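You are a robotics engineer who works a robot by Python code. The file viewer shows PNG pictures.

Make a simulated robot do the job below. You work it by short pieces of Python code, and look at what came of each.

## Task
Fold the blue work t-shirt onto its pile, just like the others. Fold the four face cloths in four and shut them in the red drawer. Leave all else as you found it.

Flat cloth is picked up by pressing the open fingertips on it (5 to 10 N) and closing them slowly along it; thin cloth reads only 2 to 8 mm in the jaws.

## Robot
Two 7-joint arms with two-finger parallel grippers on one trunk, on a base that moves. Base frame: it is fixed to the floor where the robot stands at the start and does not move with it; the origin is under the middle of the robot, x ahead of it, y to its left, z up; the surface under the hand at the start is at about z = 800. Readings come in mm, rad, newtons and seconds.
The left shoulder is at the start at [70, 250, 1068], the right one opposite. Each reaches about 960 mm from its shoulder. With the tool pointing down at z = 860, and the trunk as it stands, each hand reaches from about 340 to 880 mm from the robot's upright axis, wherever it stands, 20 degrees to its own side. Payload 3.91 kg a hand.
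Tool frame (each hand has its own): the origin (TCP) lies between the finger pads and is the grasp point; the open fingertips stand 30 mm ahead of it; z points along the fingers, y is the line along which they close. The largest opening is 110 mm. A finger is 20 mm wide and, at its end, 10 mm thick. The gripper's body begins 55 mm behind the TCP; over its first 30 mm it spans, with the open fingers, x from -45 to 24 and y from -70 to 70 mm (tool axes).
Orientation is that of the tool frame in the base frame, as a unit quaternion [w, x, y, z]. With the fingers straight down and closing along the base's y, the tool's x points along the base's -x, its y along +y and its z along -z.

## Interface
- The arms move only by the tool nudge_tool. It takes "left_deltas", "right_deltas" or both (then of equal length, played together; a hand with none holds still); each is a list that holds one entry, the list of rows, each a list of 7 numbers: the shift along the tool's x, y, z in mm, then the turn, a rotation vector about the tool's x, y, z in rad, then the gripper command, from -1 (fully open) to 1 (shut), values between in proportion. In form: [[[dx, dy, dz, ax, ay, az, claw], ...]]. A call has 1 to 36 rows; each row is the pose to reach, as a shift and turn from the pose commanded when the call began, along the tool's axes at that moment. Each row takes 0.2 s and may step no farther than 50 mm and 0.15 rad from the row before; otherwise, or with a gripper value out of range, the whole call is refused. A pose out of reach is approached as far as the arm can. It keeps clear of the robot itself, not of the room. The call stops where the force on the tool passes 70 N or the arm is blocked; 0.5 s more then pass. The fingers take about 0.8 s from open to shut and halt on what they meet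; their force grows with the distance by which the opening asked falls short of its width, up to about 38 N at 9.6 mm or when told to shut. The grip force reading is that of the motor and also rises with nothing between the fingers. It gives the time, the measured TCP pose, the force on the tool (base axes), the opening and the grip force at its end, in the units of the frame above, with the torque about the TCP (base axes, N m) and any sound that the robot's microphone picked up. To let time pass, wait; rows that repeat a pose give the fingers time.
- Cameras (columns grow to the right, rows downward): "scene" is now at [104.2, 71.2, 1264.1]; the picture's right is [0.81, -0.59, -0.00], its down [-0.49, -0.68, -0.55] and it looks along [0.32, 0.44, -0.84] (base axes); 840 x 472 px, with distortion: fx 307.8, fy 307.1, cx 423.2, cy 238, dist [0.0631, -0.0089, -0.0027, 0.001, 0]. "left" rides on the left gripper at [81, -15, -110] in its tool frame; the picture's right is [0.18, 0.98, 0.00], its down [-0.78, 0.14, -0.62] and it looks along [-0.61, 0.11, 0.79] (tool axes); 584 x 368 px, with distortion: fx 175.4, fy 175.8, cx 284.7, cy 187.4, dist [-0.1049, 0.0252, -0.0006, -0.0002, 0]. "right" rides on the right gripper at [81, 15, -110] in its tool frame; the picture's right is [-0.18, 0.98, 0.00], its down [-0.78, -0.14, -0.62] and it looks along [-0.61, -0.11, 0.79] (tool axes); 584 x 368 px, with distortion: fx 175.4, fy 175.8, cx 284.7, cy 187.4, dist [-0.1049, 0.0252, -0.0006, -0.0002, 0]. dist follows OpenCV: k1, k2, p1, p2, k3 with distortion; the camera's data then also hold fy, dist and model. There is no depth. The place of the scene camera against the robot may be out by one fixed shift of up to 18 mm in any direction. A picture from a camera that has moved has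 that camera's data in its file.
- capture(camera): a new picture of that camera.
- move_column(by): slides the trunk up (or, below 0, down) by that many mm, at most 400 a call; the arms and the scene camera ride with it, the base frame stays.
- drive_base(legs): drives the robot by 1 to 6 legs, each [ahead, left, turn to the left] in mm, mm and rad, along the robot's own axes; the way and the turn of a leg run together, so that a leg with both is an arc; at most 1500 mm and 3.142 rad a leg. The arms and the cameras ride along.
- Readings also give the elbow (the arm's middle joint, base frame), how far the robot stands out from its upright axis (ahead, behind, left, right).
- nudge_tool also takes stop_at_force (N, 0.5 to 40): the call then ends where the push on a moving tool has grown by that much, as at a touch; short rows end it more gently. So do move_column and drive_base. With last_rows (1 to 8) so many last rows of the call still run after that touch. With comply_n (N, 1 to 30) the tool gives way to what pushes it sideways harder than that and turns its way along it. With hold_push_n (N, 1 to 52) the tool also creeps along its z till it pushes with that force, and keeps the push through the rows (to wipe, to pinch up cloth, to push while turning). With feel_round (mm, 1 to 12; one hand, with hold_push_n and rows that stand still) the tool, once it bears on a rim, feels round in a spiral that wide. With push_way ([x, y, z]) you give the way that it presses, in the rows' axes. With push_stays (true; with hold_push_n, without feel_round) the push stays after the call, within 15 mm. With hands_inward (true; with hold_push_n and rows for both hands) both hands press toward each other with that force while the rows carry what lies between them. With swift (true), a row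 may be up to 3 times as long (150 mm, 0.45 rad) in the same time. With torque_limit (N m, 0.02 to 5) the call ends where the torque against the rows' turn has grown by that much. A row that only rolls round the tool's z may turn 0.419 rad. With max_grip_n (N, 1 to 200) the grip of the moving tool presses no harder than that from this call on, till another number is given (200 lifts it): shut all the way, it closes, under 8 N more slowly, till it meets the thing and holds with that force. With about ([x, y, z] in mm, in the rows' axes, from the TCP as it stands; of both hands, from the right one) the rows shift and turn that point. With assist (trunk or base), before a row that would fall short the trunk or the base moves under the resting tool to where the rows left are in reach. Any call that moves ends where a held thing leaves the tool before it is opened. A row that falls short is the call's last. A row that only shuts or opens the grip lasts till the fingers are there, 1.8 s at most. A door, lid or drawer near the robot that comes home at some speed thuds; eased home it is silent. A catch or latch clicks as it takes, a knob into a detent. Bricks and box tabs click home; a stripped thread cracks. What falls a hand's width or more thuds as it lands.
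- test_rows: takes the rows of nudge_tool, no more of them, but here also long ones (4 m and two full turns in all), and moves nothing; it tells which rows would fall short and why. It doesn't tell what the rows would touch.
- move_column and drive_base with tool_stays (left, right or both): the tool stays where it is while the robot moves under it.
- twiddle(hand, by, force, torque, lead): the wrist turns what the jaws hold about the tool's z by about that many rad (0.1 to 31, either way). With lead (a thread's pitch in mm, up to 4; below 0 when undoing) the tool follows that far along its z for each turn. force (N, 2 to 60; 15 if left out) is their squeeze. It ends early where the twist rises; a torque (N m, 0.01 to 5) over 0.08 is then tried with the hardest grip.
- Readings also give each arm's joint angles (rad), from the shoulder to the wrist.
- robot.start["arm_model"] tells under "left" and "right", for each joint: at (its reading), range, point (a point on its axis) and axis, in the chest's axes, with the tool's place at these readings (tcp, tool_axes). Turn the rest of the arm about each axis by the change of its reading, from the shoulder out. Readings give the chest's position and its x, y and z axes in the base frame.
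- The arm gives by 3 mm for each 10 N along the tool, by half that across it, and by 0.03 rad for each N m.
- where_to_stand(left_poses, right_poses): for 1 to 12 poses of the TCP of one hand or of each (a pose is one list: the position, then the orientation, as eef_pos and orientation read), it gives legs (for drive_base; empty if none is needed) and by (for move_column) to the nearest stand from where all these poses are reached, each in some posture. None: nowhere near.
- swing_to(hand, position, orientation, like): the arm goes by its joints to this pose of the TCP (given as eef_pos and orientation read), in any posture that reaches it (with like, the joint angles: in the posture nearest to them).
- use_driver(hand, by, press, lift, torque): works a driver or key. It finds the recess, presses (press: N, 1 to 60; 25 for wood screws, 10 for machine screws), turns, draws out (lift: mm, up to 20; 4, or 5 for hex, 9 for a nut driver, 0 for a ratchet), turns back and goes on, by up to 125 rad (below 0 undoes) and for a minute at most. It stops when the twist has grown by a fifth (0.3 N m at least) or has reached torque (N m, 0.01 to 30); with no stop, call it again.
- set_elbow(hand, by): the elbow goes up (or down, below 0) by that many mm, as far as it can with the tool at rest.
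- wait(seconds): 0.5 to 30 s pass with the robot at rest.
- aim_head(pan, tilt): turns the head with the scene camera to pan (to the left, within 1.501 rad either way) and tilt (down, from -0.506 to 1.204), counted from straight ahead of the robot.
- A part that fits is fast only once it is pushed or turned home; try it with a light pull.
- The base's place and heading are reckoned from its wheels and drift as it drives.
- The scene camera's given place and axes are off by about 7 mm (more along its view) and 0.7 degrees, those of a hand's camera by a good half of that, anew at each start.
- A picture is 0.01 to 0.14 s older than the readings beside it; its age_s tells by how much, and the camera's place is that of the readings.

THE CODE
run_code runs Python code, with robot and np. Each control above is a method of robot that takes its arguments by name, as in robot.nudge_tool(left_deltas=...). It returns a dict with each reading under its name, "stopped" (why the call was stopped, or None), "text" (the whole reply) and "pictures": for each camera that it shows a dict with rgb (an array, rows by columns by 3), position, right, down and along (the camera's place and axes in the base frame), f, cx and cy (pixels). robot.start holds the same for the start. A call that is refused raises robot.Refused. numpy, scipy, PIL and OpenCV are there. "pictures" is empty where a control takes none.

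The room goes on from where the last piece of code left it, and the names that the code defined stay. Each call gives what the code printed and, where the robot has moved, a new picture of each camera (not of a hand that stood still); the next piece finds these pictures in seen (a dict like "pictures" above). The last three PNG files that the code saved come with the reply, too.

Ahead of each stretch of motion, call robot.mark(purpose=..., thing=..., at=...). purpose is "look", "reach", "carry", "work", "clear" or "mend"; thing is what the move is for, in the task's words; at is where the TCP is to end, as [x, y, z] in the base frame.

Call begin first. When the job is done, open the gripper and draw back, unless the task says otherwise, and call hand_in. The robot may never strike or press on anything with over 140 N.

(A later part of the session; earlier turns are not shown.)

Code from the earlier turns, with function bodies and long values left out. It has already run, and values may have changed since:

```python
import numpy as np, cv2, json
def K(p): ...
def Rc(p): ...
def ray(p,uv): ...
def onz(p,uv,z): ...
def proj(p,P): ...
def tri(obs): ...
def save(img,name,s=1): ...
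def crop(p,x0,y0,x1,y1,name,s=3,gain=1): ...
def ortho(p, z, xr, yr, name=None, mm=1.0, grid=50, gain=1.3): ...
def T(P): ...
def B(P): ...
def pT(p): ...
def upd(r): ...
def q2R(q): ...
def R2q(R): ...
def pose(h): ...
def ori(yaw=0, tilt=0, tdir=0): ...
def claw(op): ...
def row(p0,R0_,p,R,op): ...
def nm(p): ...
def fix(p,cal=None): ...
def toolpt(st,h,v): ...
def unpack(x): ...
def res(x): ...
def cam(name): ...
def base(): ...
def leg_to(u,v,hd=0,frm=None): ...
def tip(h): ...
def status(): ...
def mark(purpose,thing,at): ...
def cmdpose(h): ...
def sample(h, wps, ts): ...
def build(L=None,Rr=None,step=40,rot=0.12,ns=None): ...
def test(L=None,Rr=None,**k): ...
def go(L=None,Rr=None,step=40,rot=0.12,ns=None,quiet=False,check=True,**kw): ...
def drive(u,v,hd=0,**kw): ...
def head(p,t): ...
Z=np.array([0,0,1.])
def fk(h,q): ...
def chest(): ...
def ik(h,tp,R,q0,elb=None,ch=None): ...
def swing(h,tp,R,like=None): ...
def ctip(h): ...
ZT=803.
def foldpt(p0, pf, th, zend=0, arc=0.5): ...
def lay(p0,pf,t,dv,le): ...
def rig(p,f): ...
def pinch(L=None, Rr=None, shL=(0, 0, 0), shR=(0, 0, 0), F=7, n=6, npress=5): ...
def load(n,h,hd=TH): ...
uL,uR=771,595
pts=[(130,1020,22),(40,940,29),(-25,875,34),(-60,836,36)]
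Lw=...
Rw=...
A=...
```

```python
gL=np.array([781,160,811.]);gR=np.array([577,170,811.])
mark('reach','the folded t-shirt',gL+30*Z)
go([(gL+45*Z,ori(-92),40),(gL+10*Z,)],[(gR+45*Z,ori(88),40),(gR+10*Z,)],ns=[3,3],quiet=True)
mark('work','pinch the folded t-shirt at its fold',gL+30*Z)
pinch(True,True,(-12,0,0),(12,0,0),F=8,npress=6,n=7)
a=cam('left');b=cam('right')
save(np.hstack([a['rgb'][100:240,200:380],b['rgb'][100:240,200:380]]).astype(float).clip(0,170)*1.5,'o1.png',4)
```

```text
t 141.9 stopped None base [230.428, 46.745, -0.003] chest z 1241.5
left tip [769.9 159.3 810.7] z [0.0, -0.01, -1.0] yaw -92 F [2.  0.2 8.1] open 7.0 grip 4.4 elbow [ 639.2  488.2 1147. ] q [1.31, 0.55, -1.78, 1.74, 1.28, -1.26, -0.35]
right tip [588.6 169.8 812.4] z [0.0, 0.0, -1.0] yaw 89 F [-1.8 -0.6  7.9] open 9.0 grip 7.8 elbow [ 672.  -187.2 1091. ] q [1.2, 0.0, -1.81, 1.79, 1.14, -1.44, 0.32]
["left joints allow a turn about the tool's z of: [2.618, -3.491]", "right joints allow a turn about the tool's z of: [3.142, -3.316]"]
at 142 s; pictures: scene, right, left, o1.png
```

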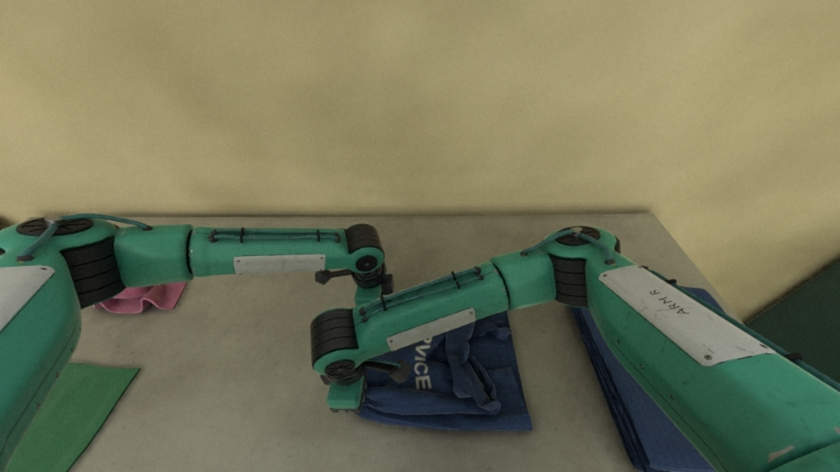

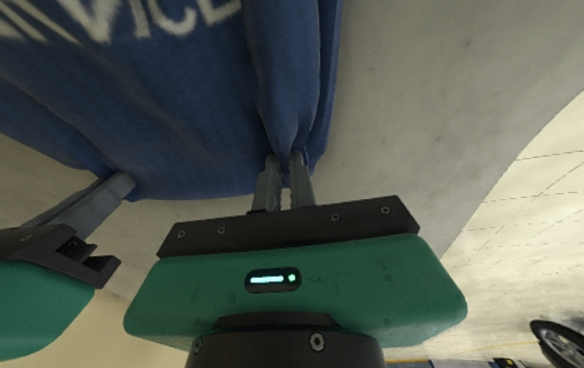

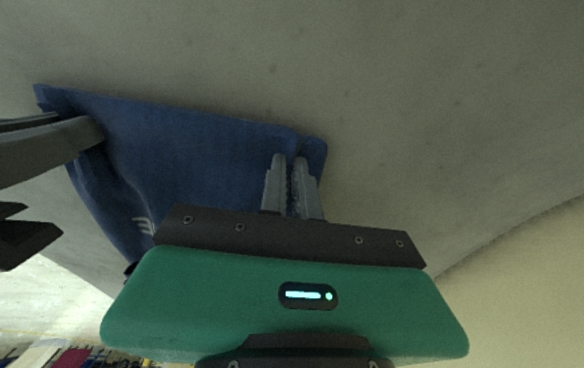

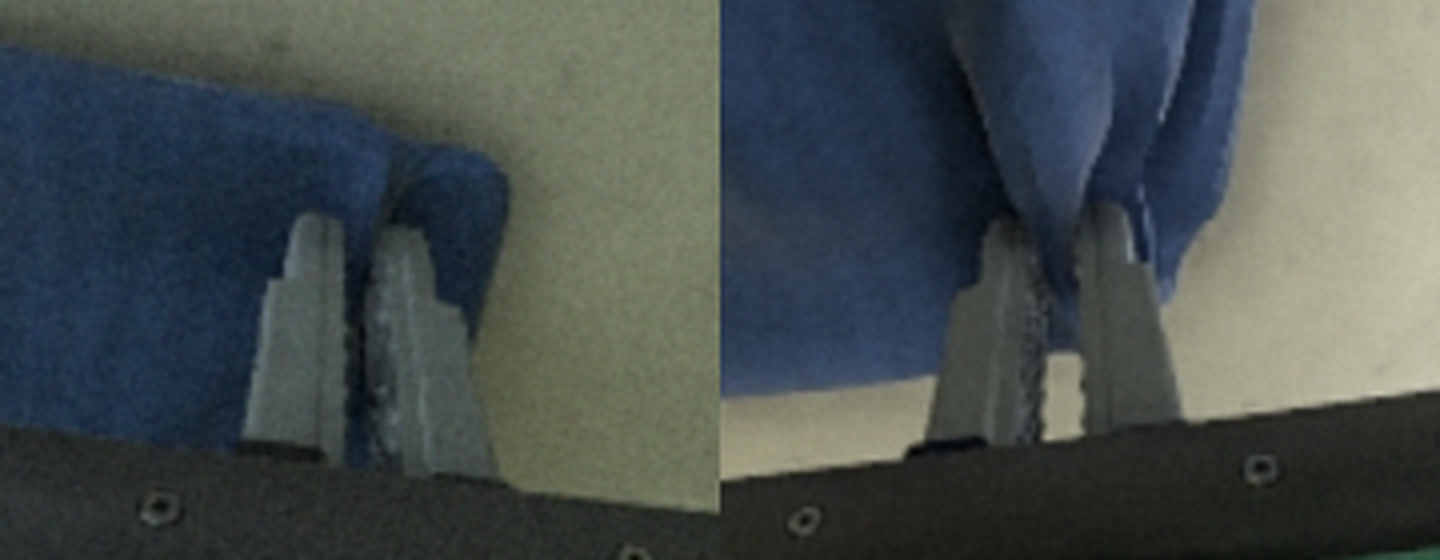

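```python
go([(None,None,0)],[(None,None,0)],ns=[3])
```

```text
t 142.6 stopped None base [230.428, 46.745, -0.003] chest z 1241.5
left tip [769.9 159.3 810.7] z [0.0, -0.01, -1.0] yaw -92 F [2.  0.2 8. ] open 7.0 grip 4.6 elbow [ 639.2  488.2 1147. ] q [1.31, 0.55, -1.78, 1.74, 1.28, -1.26, -0.35]
right tip [588.6 169.8 812.4] z [0.0, 0.0, -1.0] yaw 89 F [-1.8 -0.5  8. ] open 9.0 grip 7.6 elbow [ 672.  -187.2 1091. ] q [1.2, 0.0, -1.81, 1.79, 1.14, -1.44, 0.32]
["left joints allow a turn about the tool's z of: [2.618, -3.491]", "right joints allow a turn about the tool's z of: [3.142, -3.316]"]
at 143 s; pictures: scene
```

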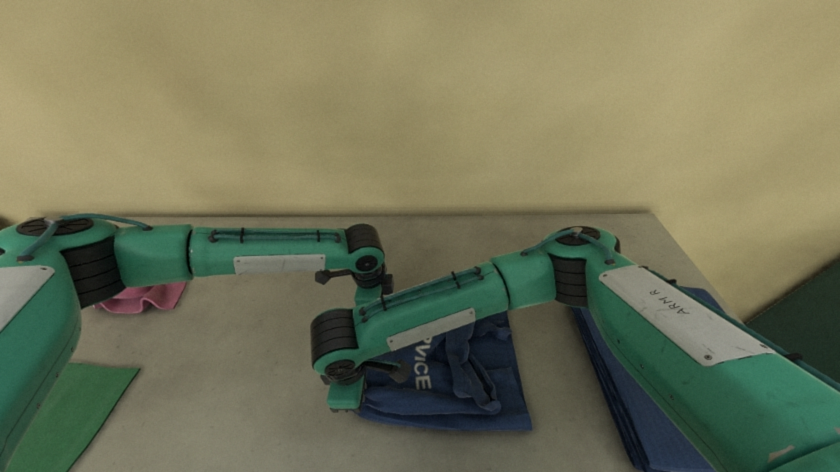

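```python
pts=[(150,845),(110,910),(50,1000)]
mark('carry','the folded t-shirt',(772,50,1030))
go([((772,v-4,z),ori(-91)) for v,z in pts],[((586,v+4,z),ori(89)) for v,z in pts],ns=[3,3,4])
```

```text
t 145.4 stopped None base [230.336, 46.784, -0.003] chest z 1242.4
left tip [772.   46.2 999. ] z [-0.01, 0.0, -1.0] yaw -91 F [-0.1  0.4 -0.4] open 4.2 grip 38.2 elbow [ 685.8  405.9 1233. ] q [1.55, 0.33, -1.6, 1.73, 1.55, -1.54, -0.19]
right tip [586.5  54.  999.7] z [0.0, -0.0, -1.0] yaw 89 F [ 0.4 -0.1  0. ] open 5.0 grip 36.2 elbow [ 687.7 -300.  1195. ] q [1.44, 0.29, -1.53, 2.22, 1.47, -1.65, 0.37]
["left joints allow a turn about the tool's z of: [2.793, -3.142]", "right joints allow a turn about the tool's z of: [2.618, -3.316]"]
at 146 s; pictures: scene, right, left
```

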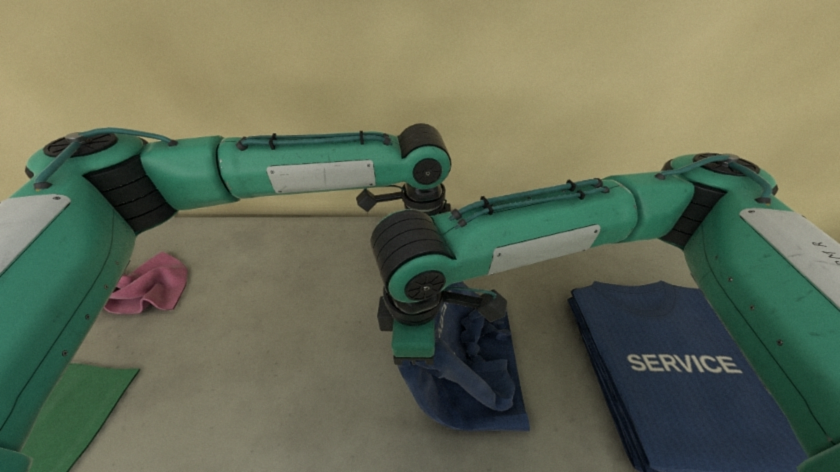

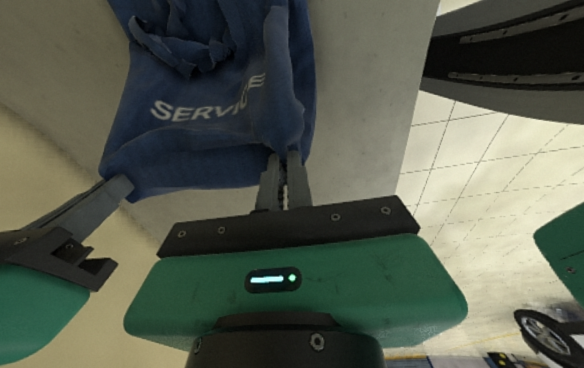

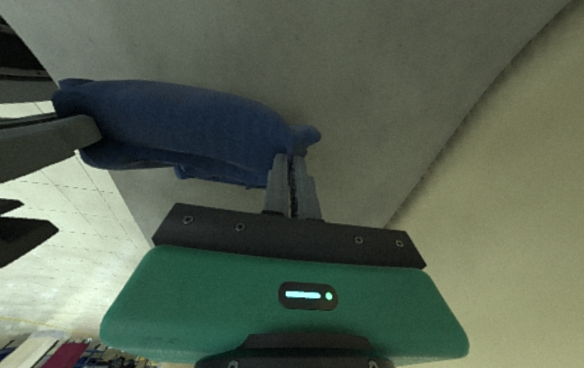

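```python
mark('carry','the folded t-shirt',(775,-40,1280))
go([((776,-44,1110),)],[((583,-36,1110),)],ns=[6],quiet=True)
upd(robot.move_column(by=140));status()
A=cam('scene');a=cam('left');b=cam('right')
save(np.clip(b['rgb']*1.8,0,255),'r.png',2)
```

```text
t 150.8 stopped None base [230.336, 46.784, -0.003] chest z 1379.5
left tip [ 775.9  -43.6 1249.4] z [-0.01, 0.0, -1.0] yaw -91 F [-0.3  0.5 -0.2] open 4.2 grip 38.3 elbow [ 697.9  318.5 1435.2] q [1.7, 0.11, -1.5, 1.52, 1.7, -1.67, -0.17]
right tip [ 583.1  -36.4 1249.5] z [0.01, 0.0, -1.0] yaw 89 F [ 1.3 -0.3 -0.2] open 5.0 grip 36.0 elbow [ 655.7 -391.6 1404.1] q [1.62, 0.53, -1.31, 2.35, 1.8, -1.74, 0.3]
at 152 s; pictures: scene, right, left, r.png
```

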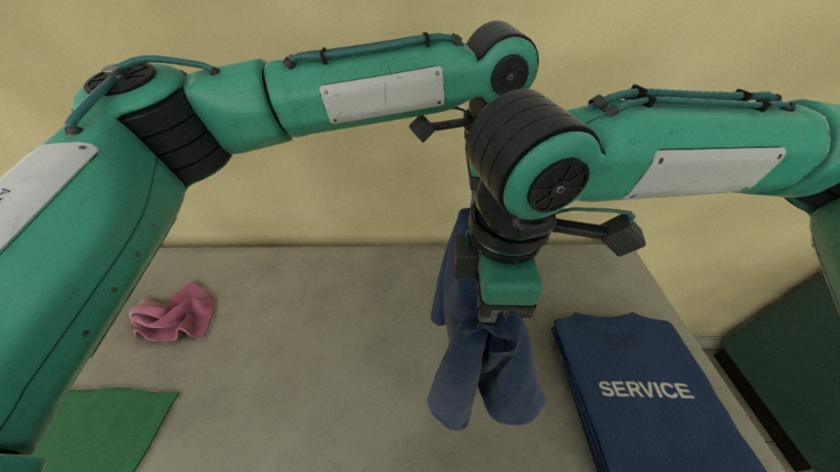

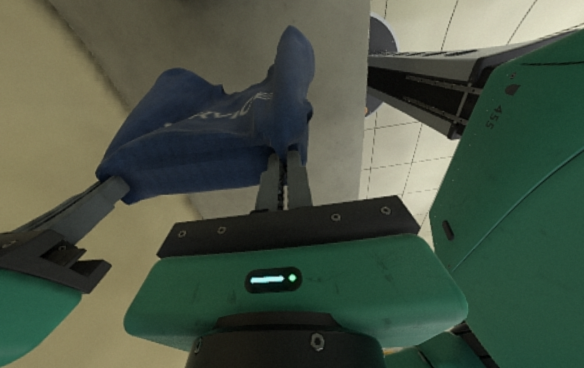

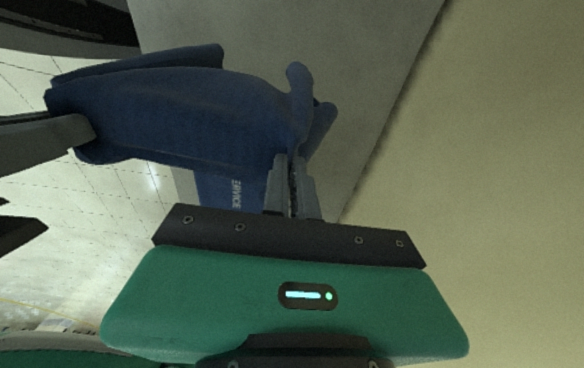

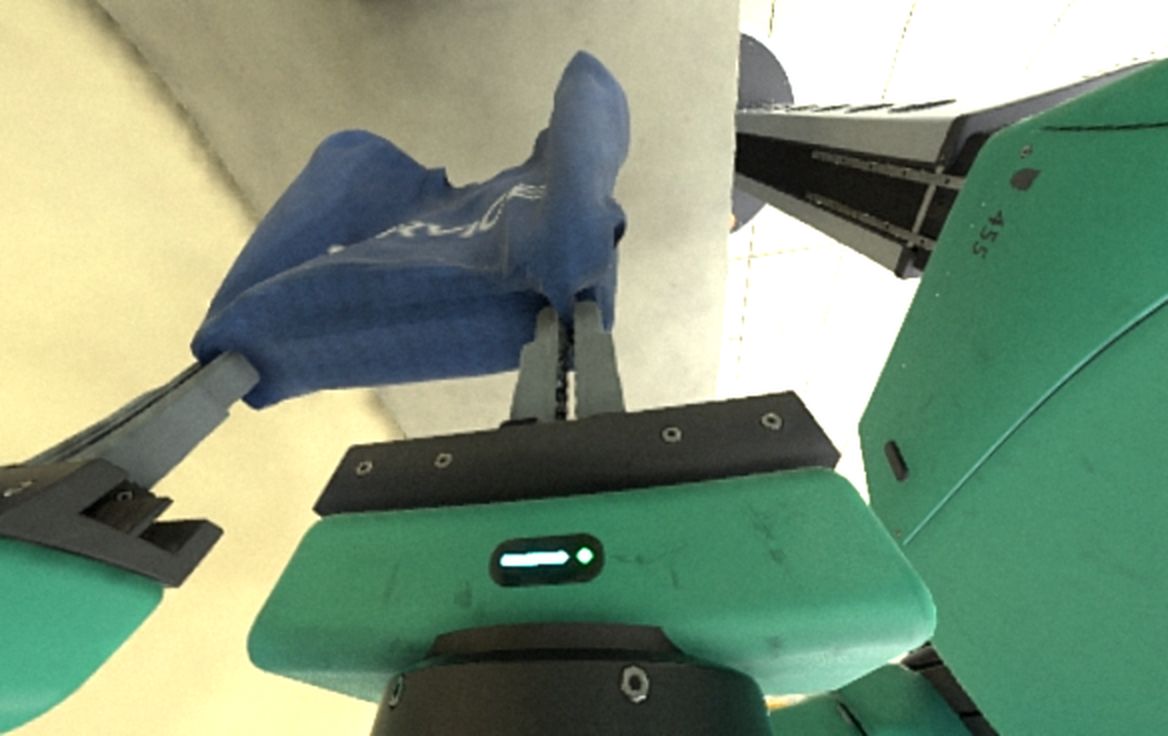

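```python
def pair(c,ang,half,z):
    d=np.array([np.cos(np.radians(ang)),np.sin(np.radians(ang)),0]);c=np.array([c[0],c[1],z])
    return (c+half*d,ori(ang-90)),(c-half*d,ori(ang+90))
ws=[pair((680+40*f,-40+10*f),90*f,97,1255) for f in(.15,.3,.5,.7,.85,1)]
Lw,Rw=[w[0] for w in ws],[w[1] for w in ws]
if test(Lw,Rw,ns=[3,3,3,3,3,3]):
    mark('carry','the folded t-shirt, to its pile',(620,-330,1285))
    go(Lw,Rw,ns=[3,3,3,3,3,3],quiet=True)
    drive(130,-340,0)
    A=cam('scene');a=cam('left');b=cam('right')
    crop(A,250,130,620,472,'c1.png',3,1.8)
```

```text
18 rows: every row is in reach
t 164.3 stopped None base [132.29, -346.126, -0.001] chest z 1381.1
left tip [ 616.8 -324.6 1255.2] z [0.0, 0.0, -1.0] yaw 0 F [ 0.2 -0.7 -0.2] open 3.9 grip 38.5 elbow [ 567.1   45.7 1459. ] q [1.78, 0.41, -1.54, 1.91, 1.78, -1.61, 1.51]
right tip [ 617.6 -517.3 1255.4] z [-0.01, 0.0, -1.0] yaw -180 F [ 0.3  0.7 -0.4] open 4.5 grip 35.1 elbow [ 502.8 -857.9 1390.1] q [1.58, 0.76, -1.31, 2.06, 1.71, -1.81, -1.83]
at 165 s; pictures: scene, right, left, c1.png
```

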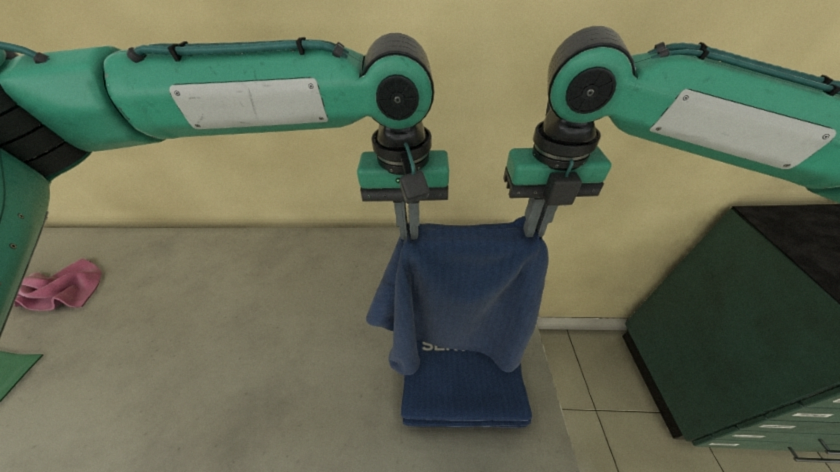

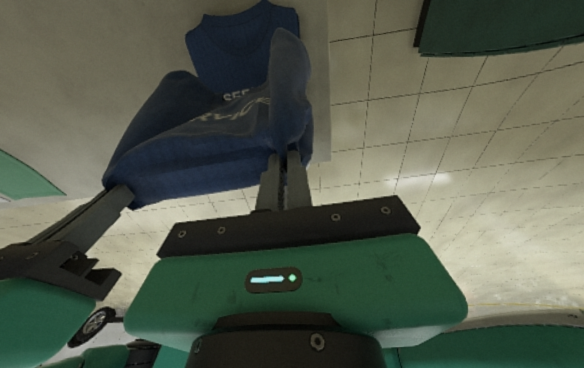

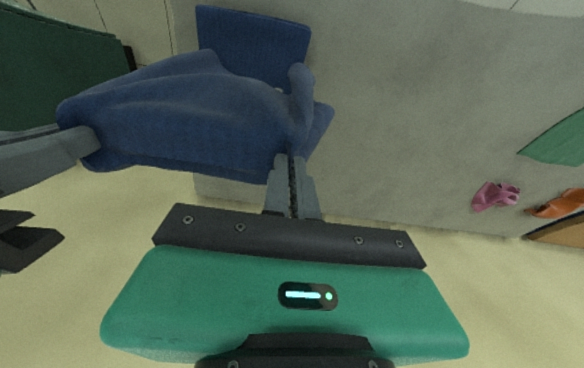

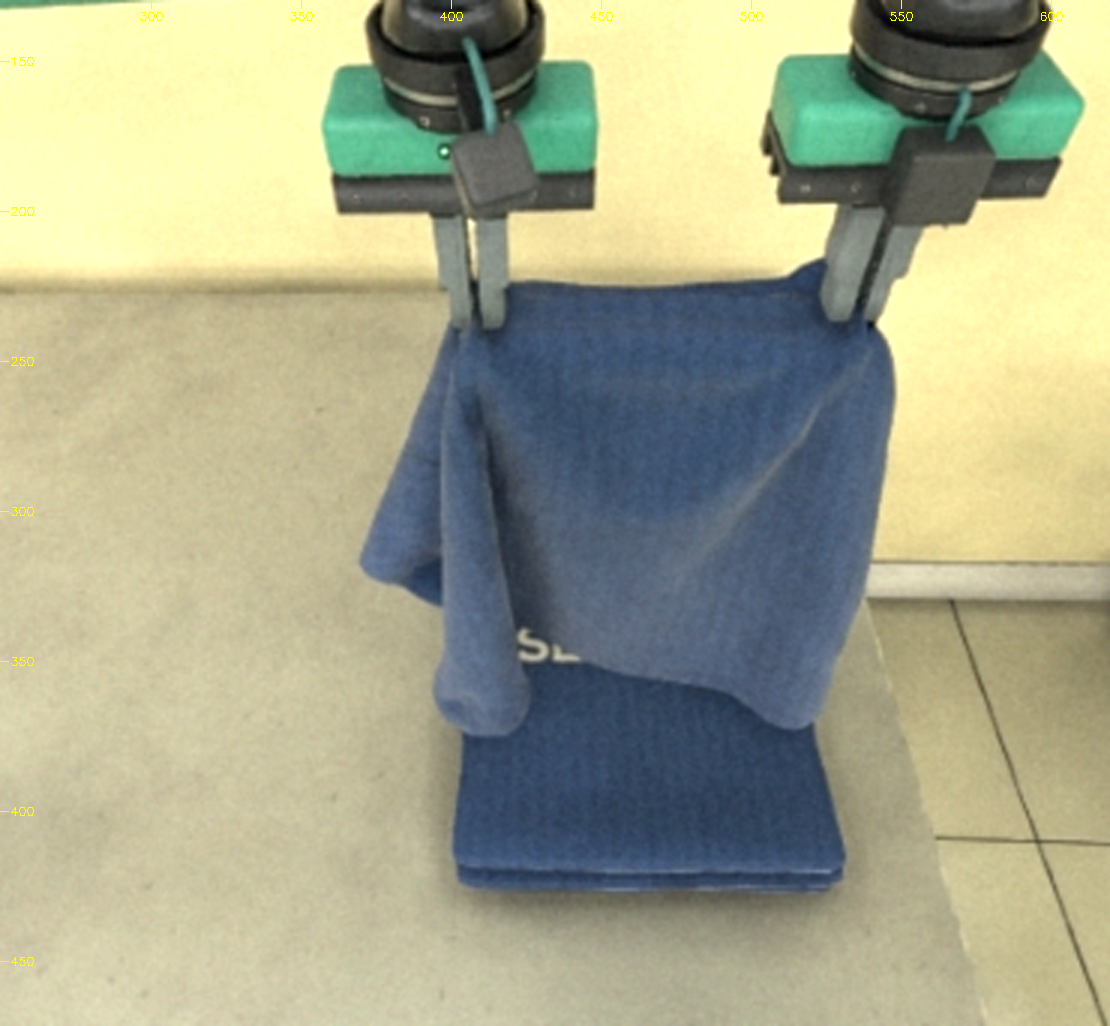

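```python
crop(b,150,0,340,130,'c1.png',6,2.2);crop(a,170,0,350,150,'c2.png',6,2)
print(onz(A,[(402,417),(531,416)],865))
print(tri([(A,(402,418)),(a,(310,29))]),tri([(A,(531,417)),(a,(196,7))]))
print('hem left tube',tri([(A,(410,374)),(a,(299,63))]))
print('hem right',tri([(A,(514,372)),(a,(207,49))]))
print('collar left',tri([(A,(370,319)),(a,(333,110))]))
ortho(b,862,(600,1000),(-650,-200),'o1.png',mm=.6,gain=2)
```

```text
[[ 469.5 -298.2  865. ]
 [ 472.3 -565.8  865. ]]
(array([ 471.3, -297.1,  851. ]), [0.0, 0.0]) (array([ 475.9, -571.1,  843.3]), [0.5, 0.5])
hem left tube (array([ 546. , -311.6,  891.1]), [2.1, 2.1])
hem right (array([ 555.8, -543.7,  870.7]), [5.0, 5.0])
collar left (array([ 610.4, -232.3, 1018.6]), [2.4, 2.4])
at 165 s; pictures: c1.png, c2.png, o1.png
```

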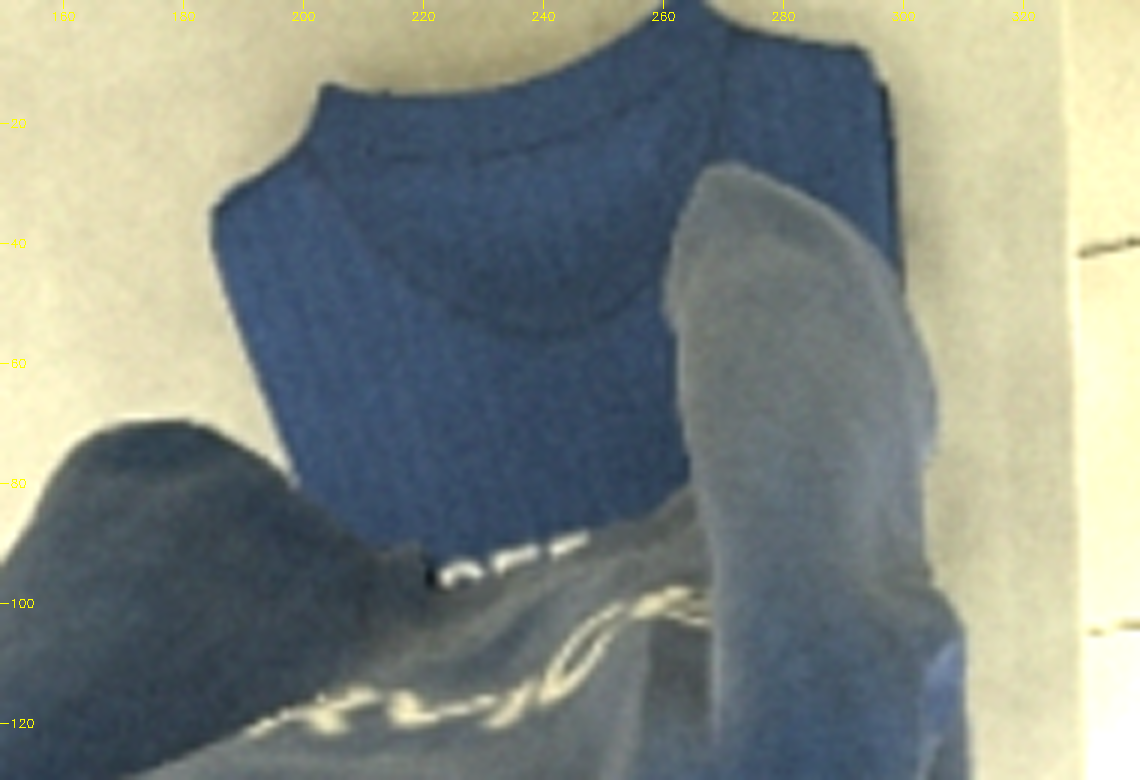

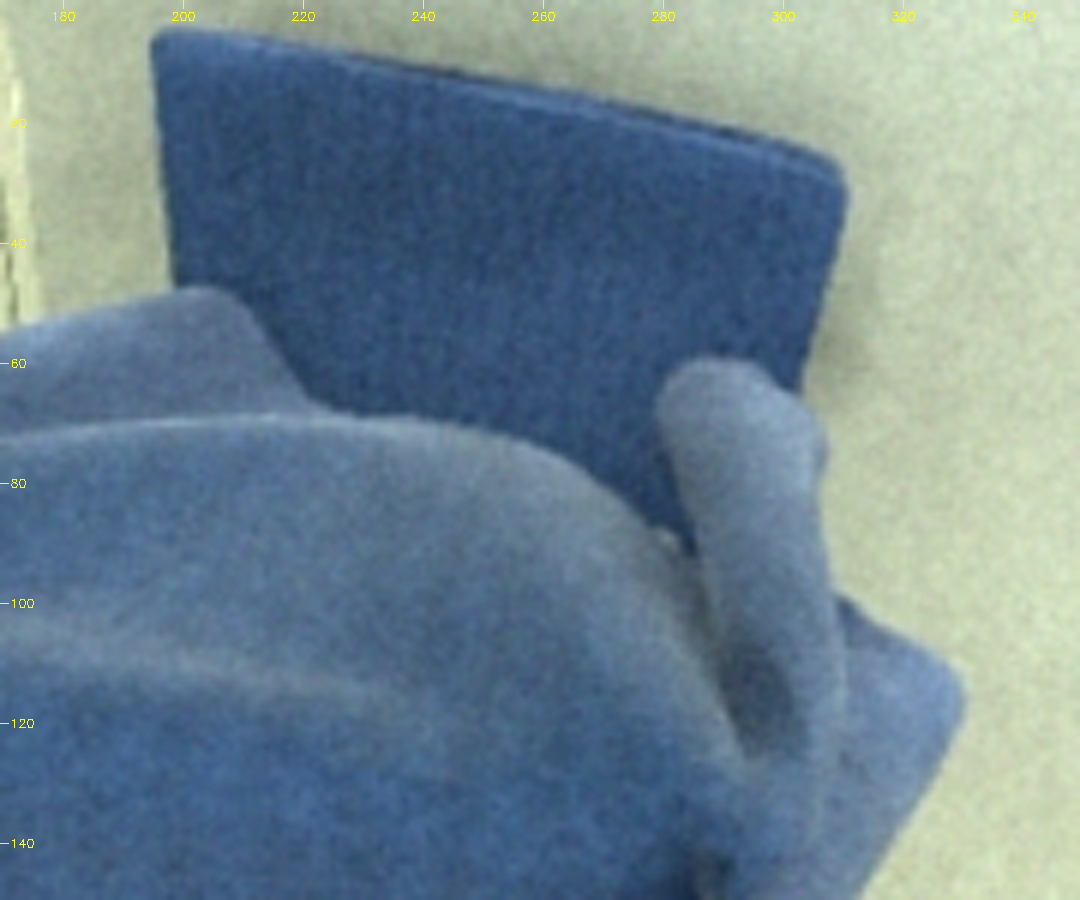

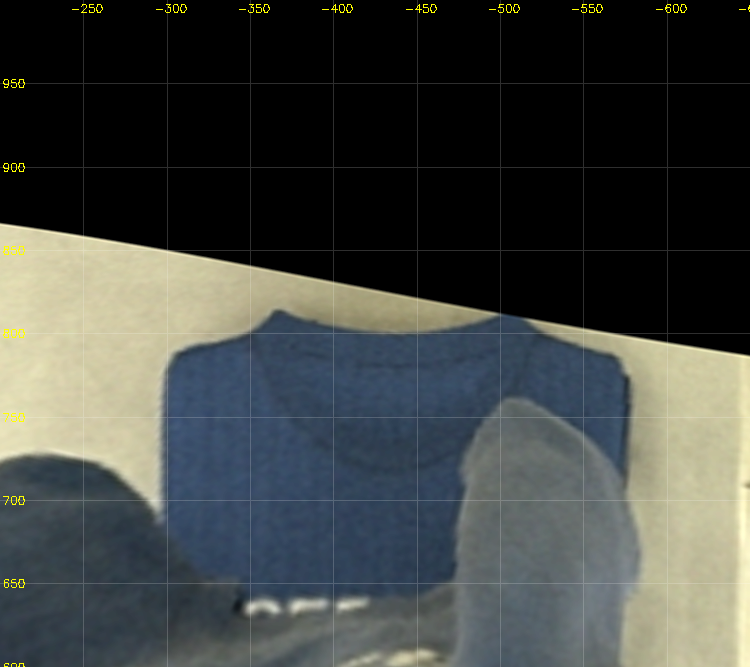

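```python
vL,vR=-337,-533
pts=[(760,1258),(875,1235),(890,1175),(800,1150),(690,1088),(600,1008)]
Lw=[((u,vL,z),ori(0)) for u,z in pts];Rw=[((u,vR,z),ori(180)) for u,z in pts]
if test(Lw,Rw,ns=[5,5,4,5,6,6]):
    mark('carry','the folded t-shirt, onto its pile',(495,vL,912))
    go(Lw,Rw,ns=[5,5,4,5,6,6])
    A=cam('scene');a=cam('left');b=cam('right')
    crop(A,300,200,620,472,'c1.png',3.5,1.8)
```

```text
31 rows: every row is in reach
t 174.5 stopped None base [132.329, -346.034, 0.001] chest z 1380.9
left tip [ 600.8 -336.2 1008.1] z [0.0, -0.0, -1.0] yaw 0 F [ 0.4 -1.1 -0.2] open 3.9 grip 37.7 elbow [ 577.6   24.1 1319.9] q [1.42, 0.35, -1.81, 1.88, 1.34, -1.34, 1.58]
right tip [ 600.1 -532.3 1008.1] z [-0.0, -0.01, -1.0] yaw 180 F [ 0.6  1.3 -0.2] open 4.5 grip 34.4 elbow [ 468.8 -873.9 1281. ] q [1.21, 0.82, -1.58, 2.07, 1.22, -1.46, -1.87]
["left joints allow a turn about the tool's z of: [4.538, -1.745]", "right joints allow a turn about the tool's z of: [5.236, -1.047]"]
at 175 s; pictures: scene, right, left, c1.png
```

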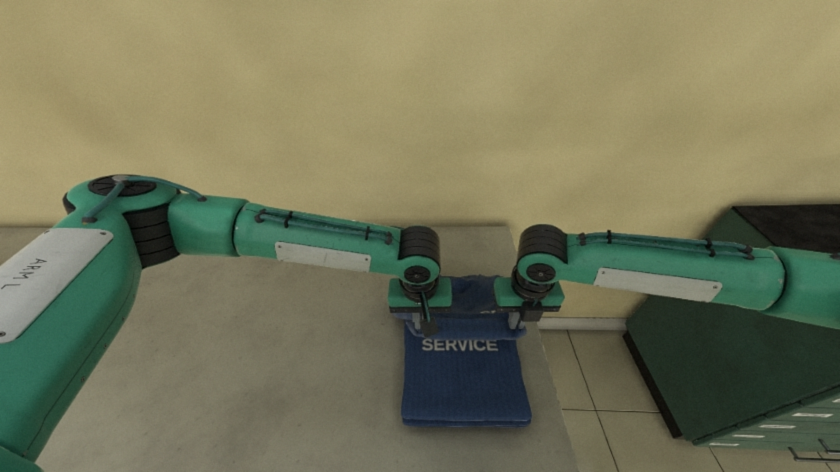

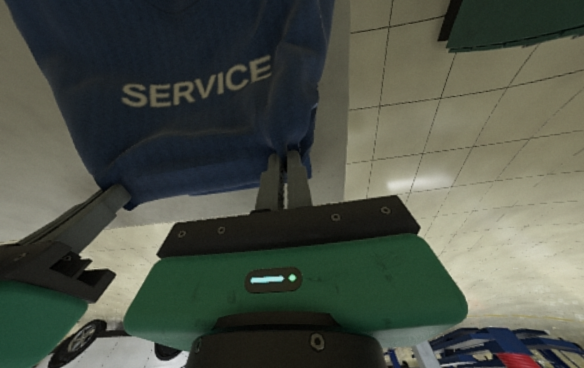

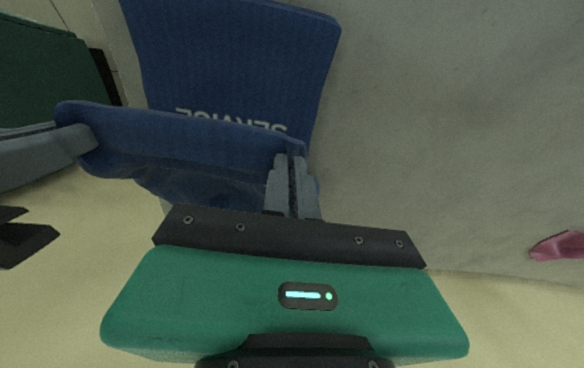

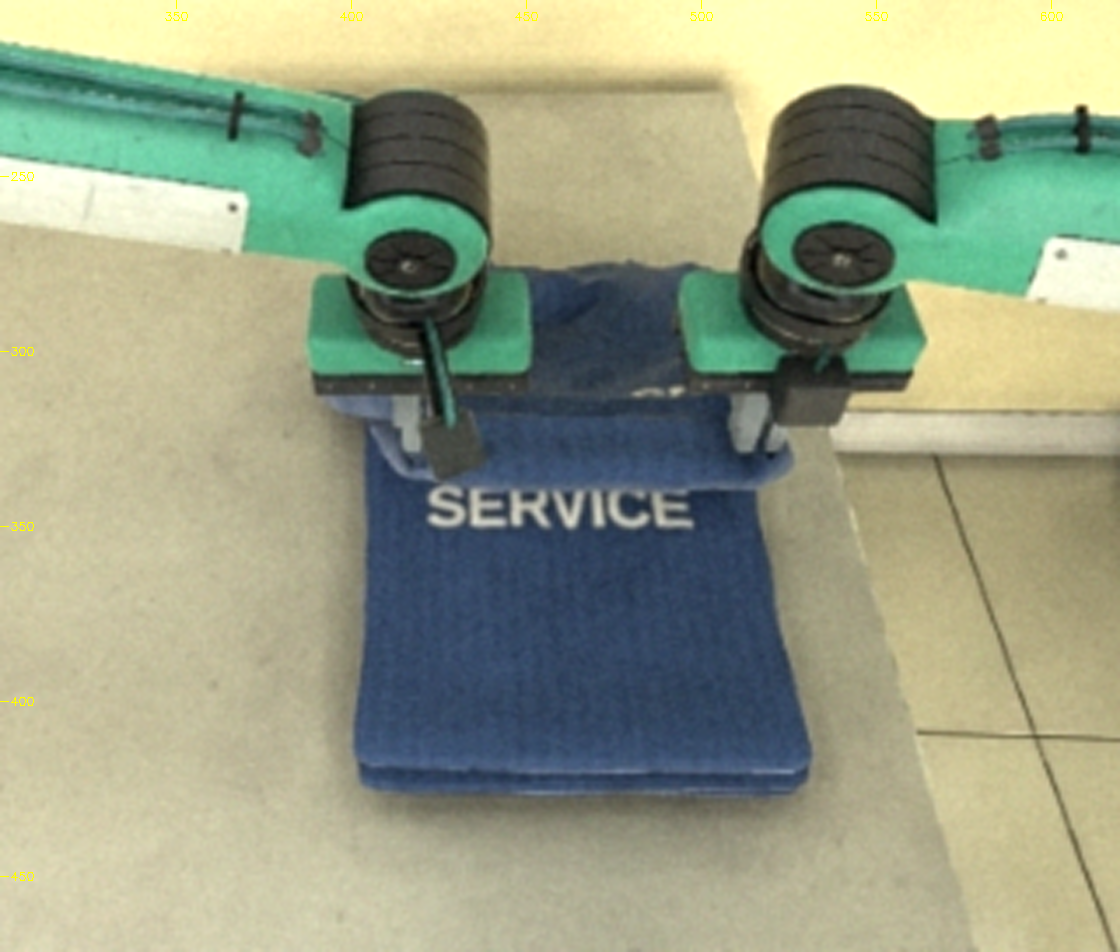

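```python
pts=[(540,940),(503,890)]
go([((u,vL,z),) for u,z in pts],[((u,vR,z),) for u,z in pts],ns=[5,5])
A=cam('scene');a=cam('left');b=cam('right')
crop(A,340,240,600,460,'c1.png',4.5,1.9)
ortho(A,880,(400,950),(-680,-180),'o1.png',mm=.6,gain=1.9)
```

```text
t 178.3 stopped None base [132.329, -346.034, 0.001] chest z 1381.4
left tip [ 503.  -337.3  890.4] z [0.0, -0.0, -1.0] yaw 0 F [ 0.9 -0.8  0.2] open 3.9 grip 37.7 elbow [ 561.2    6.  1239.9] q [1.22, 0.3, -1.98, 1.94, 1.03, -1.24, 1.8]
right tip [ 504.1 -532.8  890.3] z [0.0, -0.0, -1.0] yaw 180 F [1.3 0.8 1.3] open 4.5 grip 34.7 elbow [ 433.6 -877.8 1222.1] q [0.98, 0.84, -1.74, 2.13, 0.88, -1.31, -1.71]
["left joints allow a turn about the tool's z of: [5.061, -2.443]", "right joints allow a turn about the tool's z of: [6.109, -1.745]"]
at 179 s; pictures: scene, right, left, c1.png, o1.png
```

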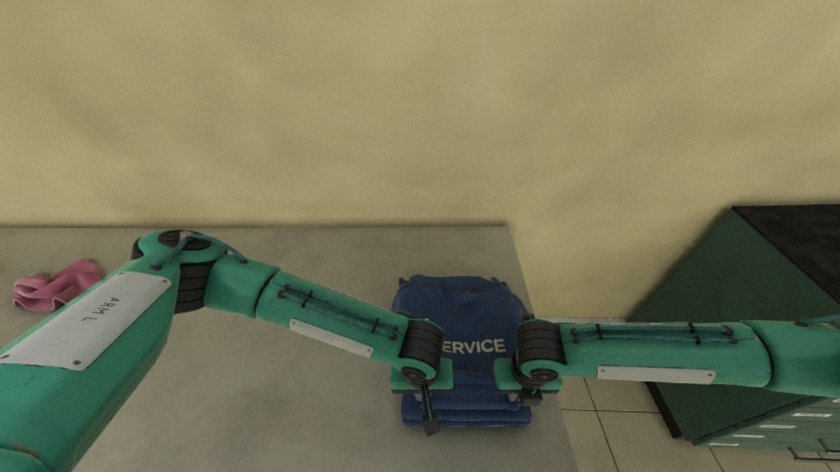

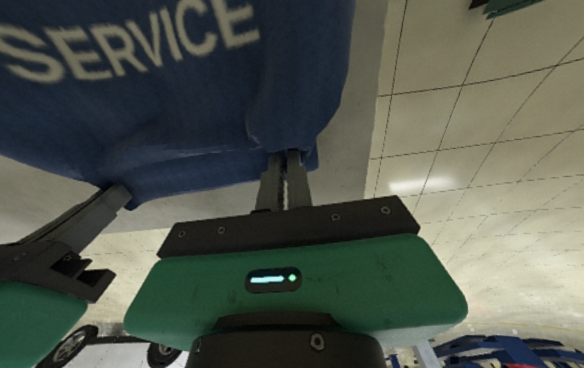

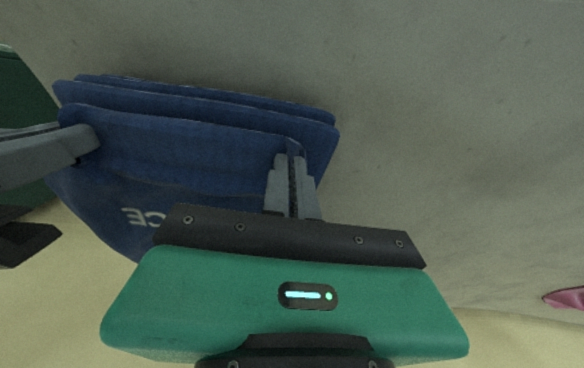

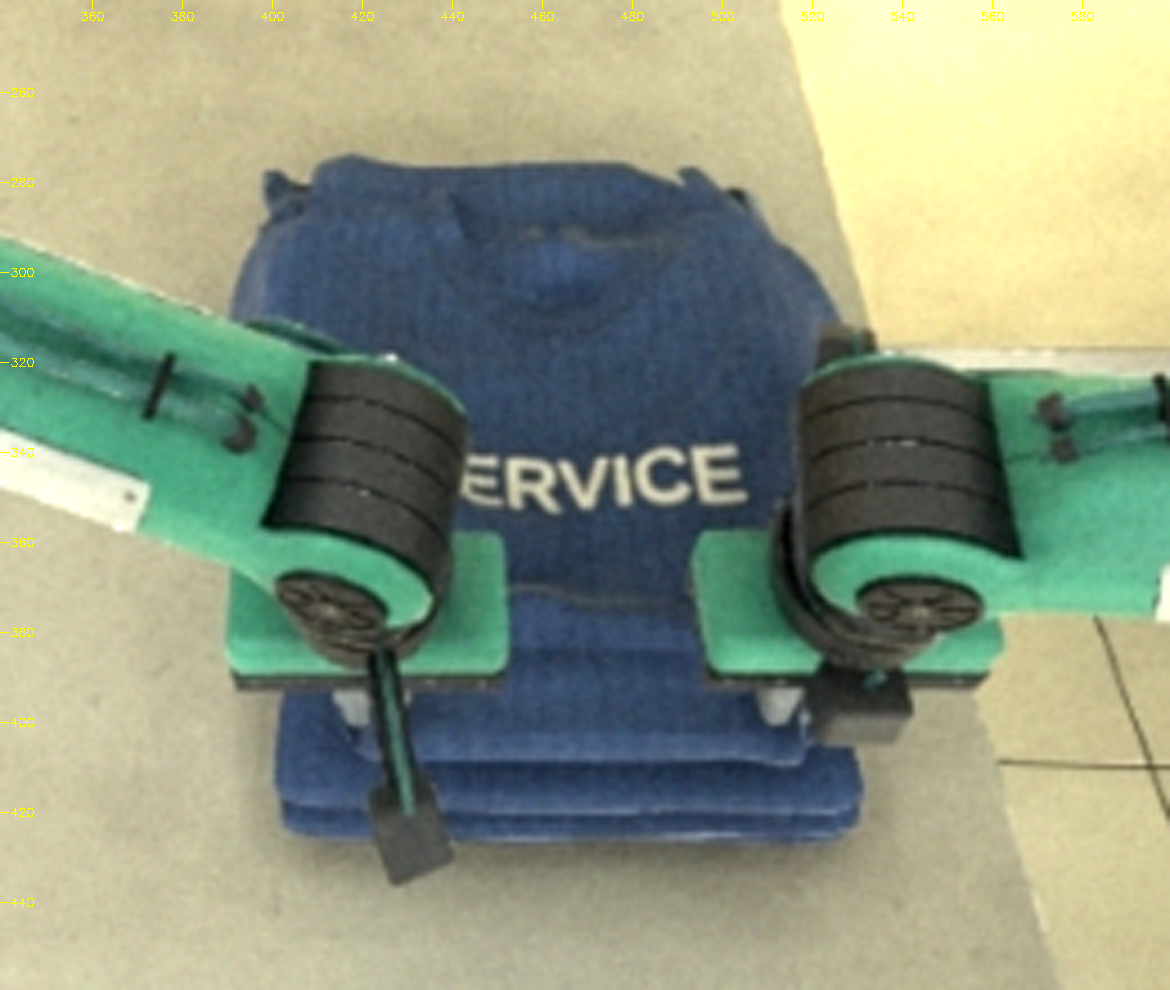

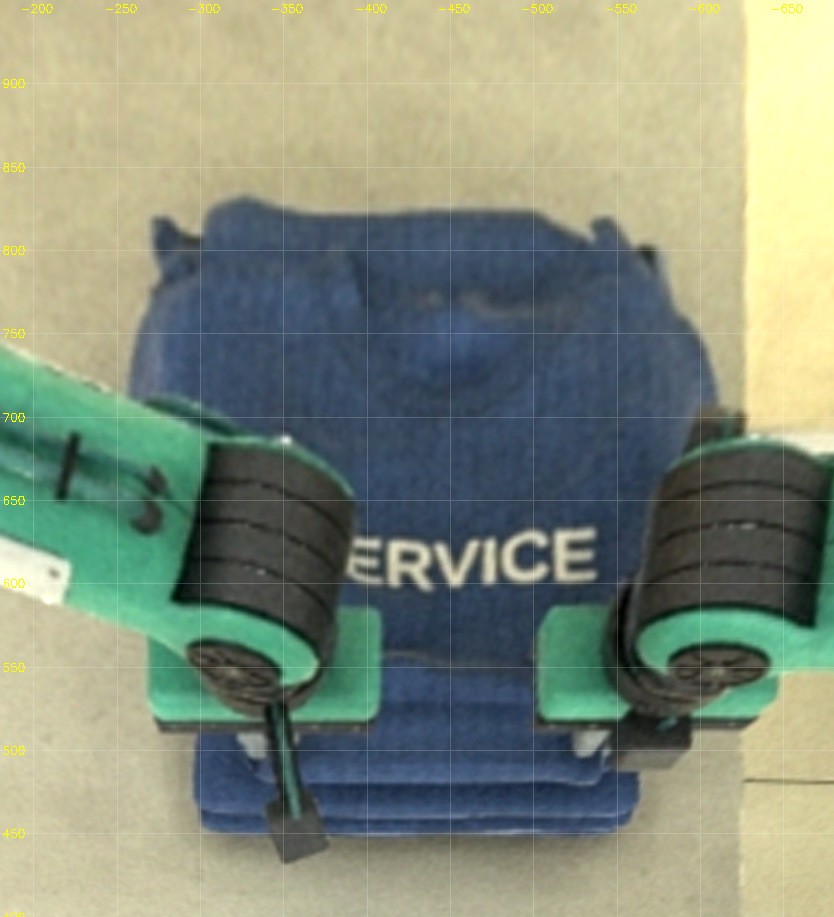

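```python
mark('clear','the folded t-shirt on its pile',(470,-150,1050))
Lw=[((494,vL,876),),((493,vL+3,874),None,10),((493,vL+22,874),None,48),((490,vL+26,925),None,60),((470,-150,1020),ori(-20),60)]
Rw=[((494,vR,877),),((493,vR-3,875),None,10),((493,vR-22,875),None,48),((490,vR-26,925),None,60),((470,-690,1020),ori(150),60)]
if test(Lw,Rw,ns=[2,1,4,2,6]):
    go(Lw,Rw,ns=[2,1,4,2,6])
    A=cam('scene');a=cam('left');b=cam('right')
    crop(A,340,240,600,460,'c1.png',4.5,1.9)
    ortho(A,885,(400,950),(-680,-180),'o1.png',mm=.6,gain=1.9)
```

```text
15 rows: every row is in reach
t 184.1 stopped None base [132.29, -346.126, 0.001] chest z 1383.1
left tip [ 469.5 -149.7 1019.4] z [-0.0, 0.0, -1.0] yaw -20 F [0.1 0.4 0.2] open 60.2 grip 0.0 elbow [ 471.3  200.  1365. ] q [1.54, 0.87, -2.08, 2.43, 1.14, -1.25, 1.29]
right tip [ 469.6 -690.3 1019.6] z [-0.0, 0.0, -1.0] yaw 150 F [ 0.3 -0.5  0.4] open 60.2 grip 0.2 elbow [ 270.6 -986.9 1346. ] q [1.09, 1.42, -1.58, 2.4, 1.15, -1.3, -1.58]
["left joints allow a turn about the tool's z of: [4.363, -1.745]", "right joints allow a turn about the tool's z of: [4.538, -1.396]"]
at 184 s; pictures: scene, right, left, c1.png, o1.png
```

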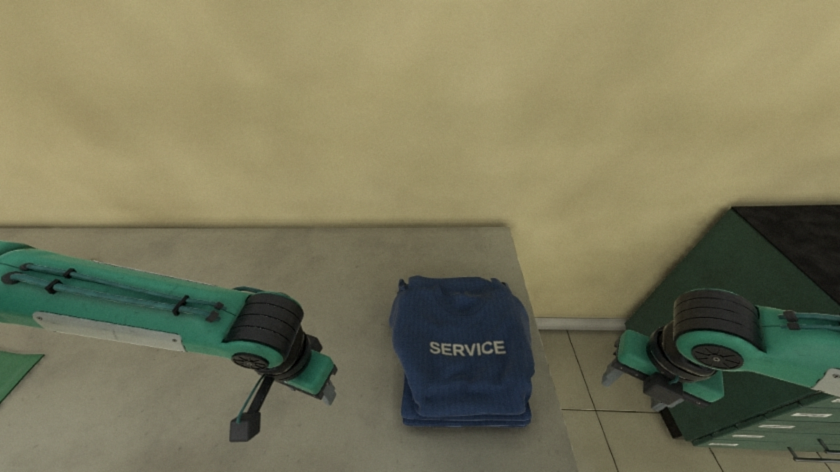

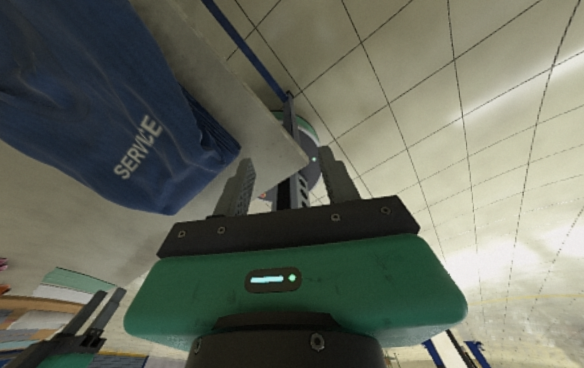

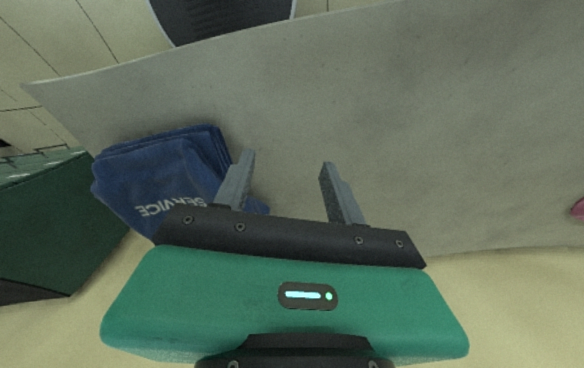

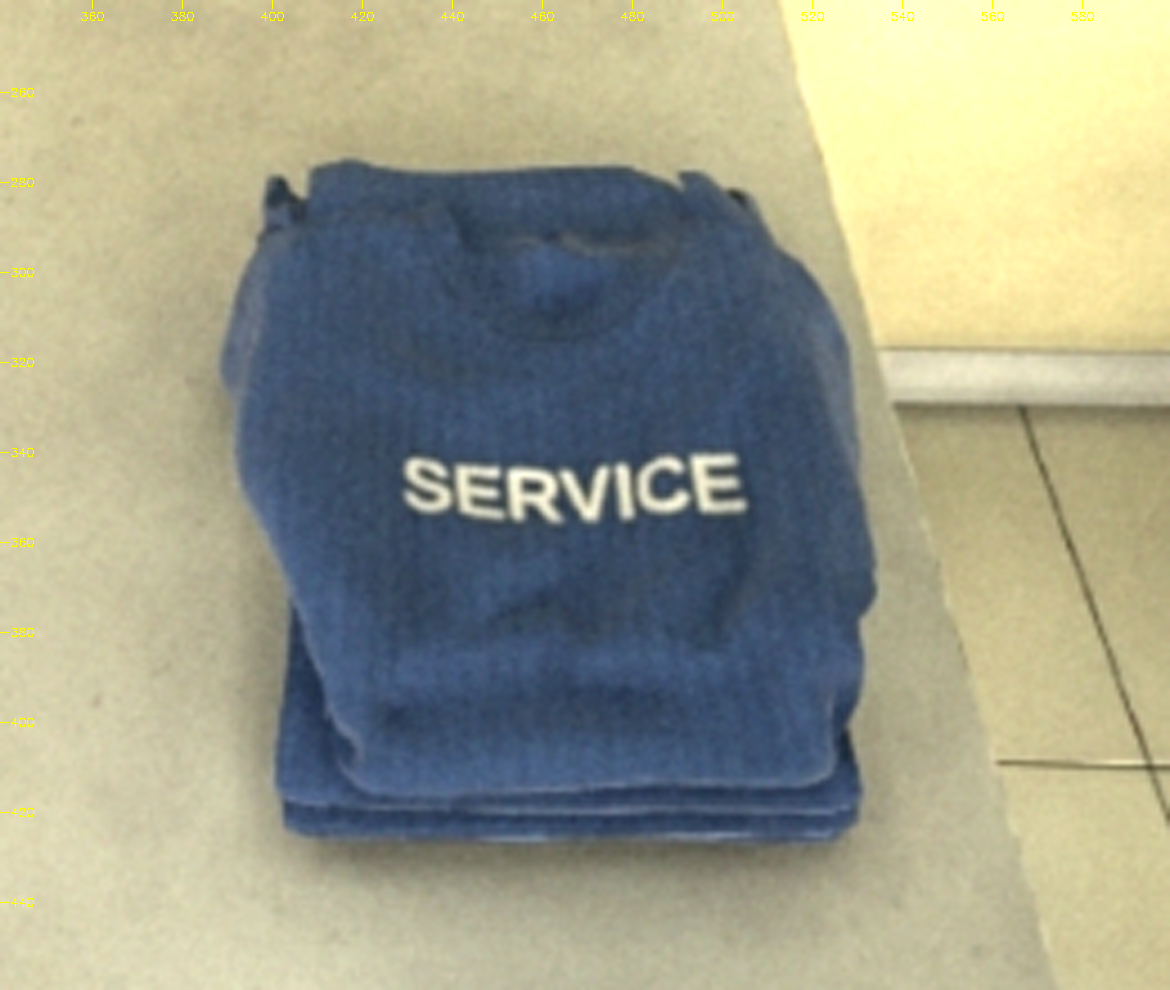

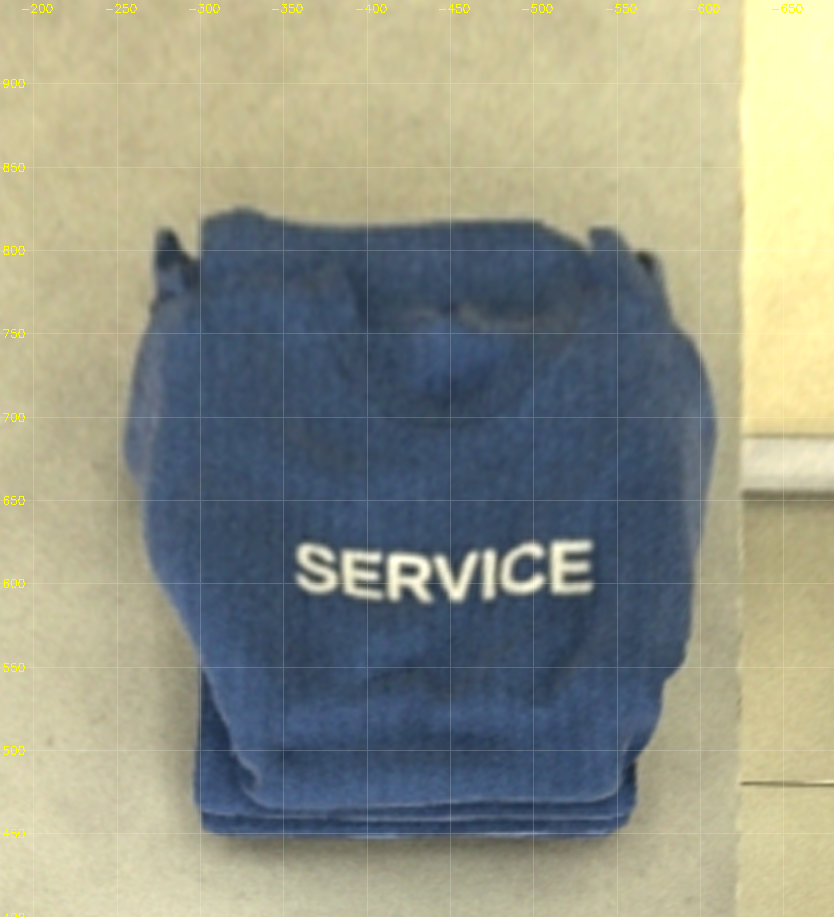

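```python
crop(b,0,0,260,230,'c1.png',4.5,2.4);crop(a,70,100,290,260,'c2.png',5.5,2.2)
```

```text
at 184 s; pictures: c1.png, c2.png
```

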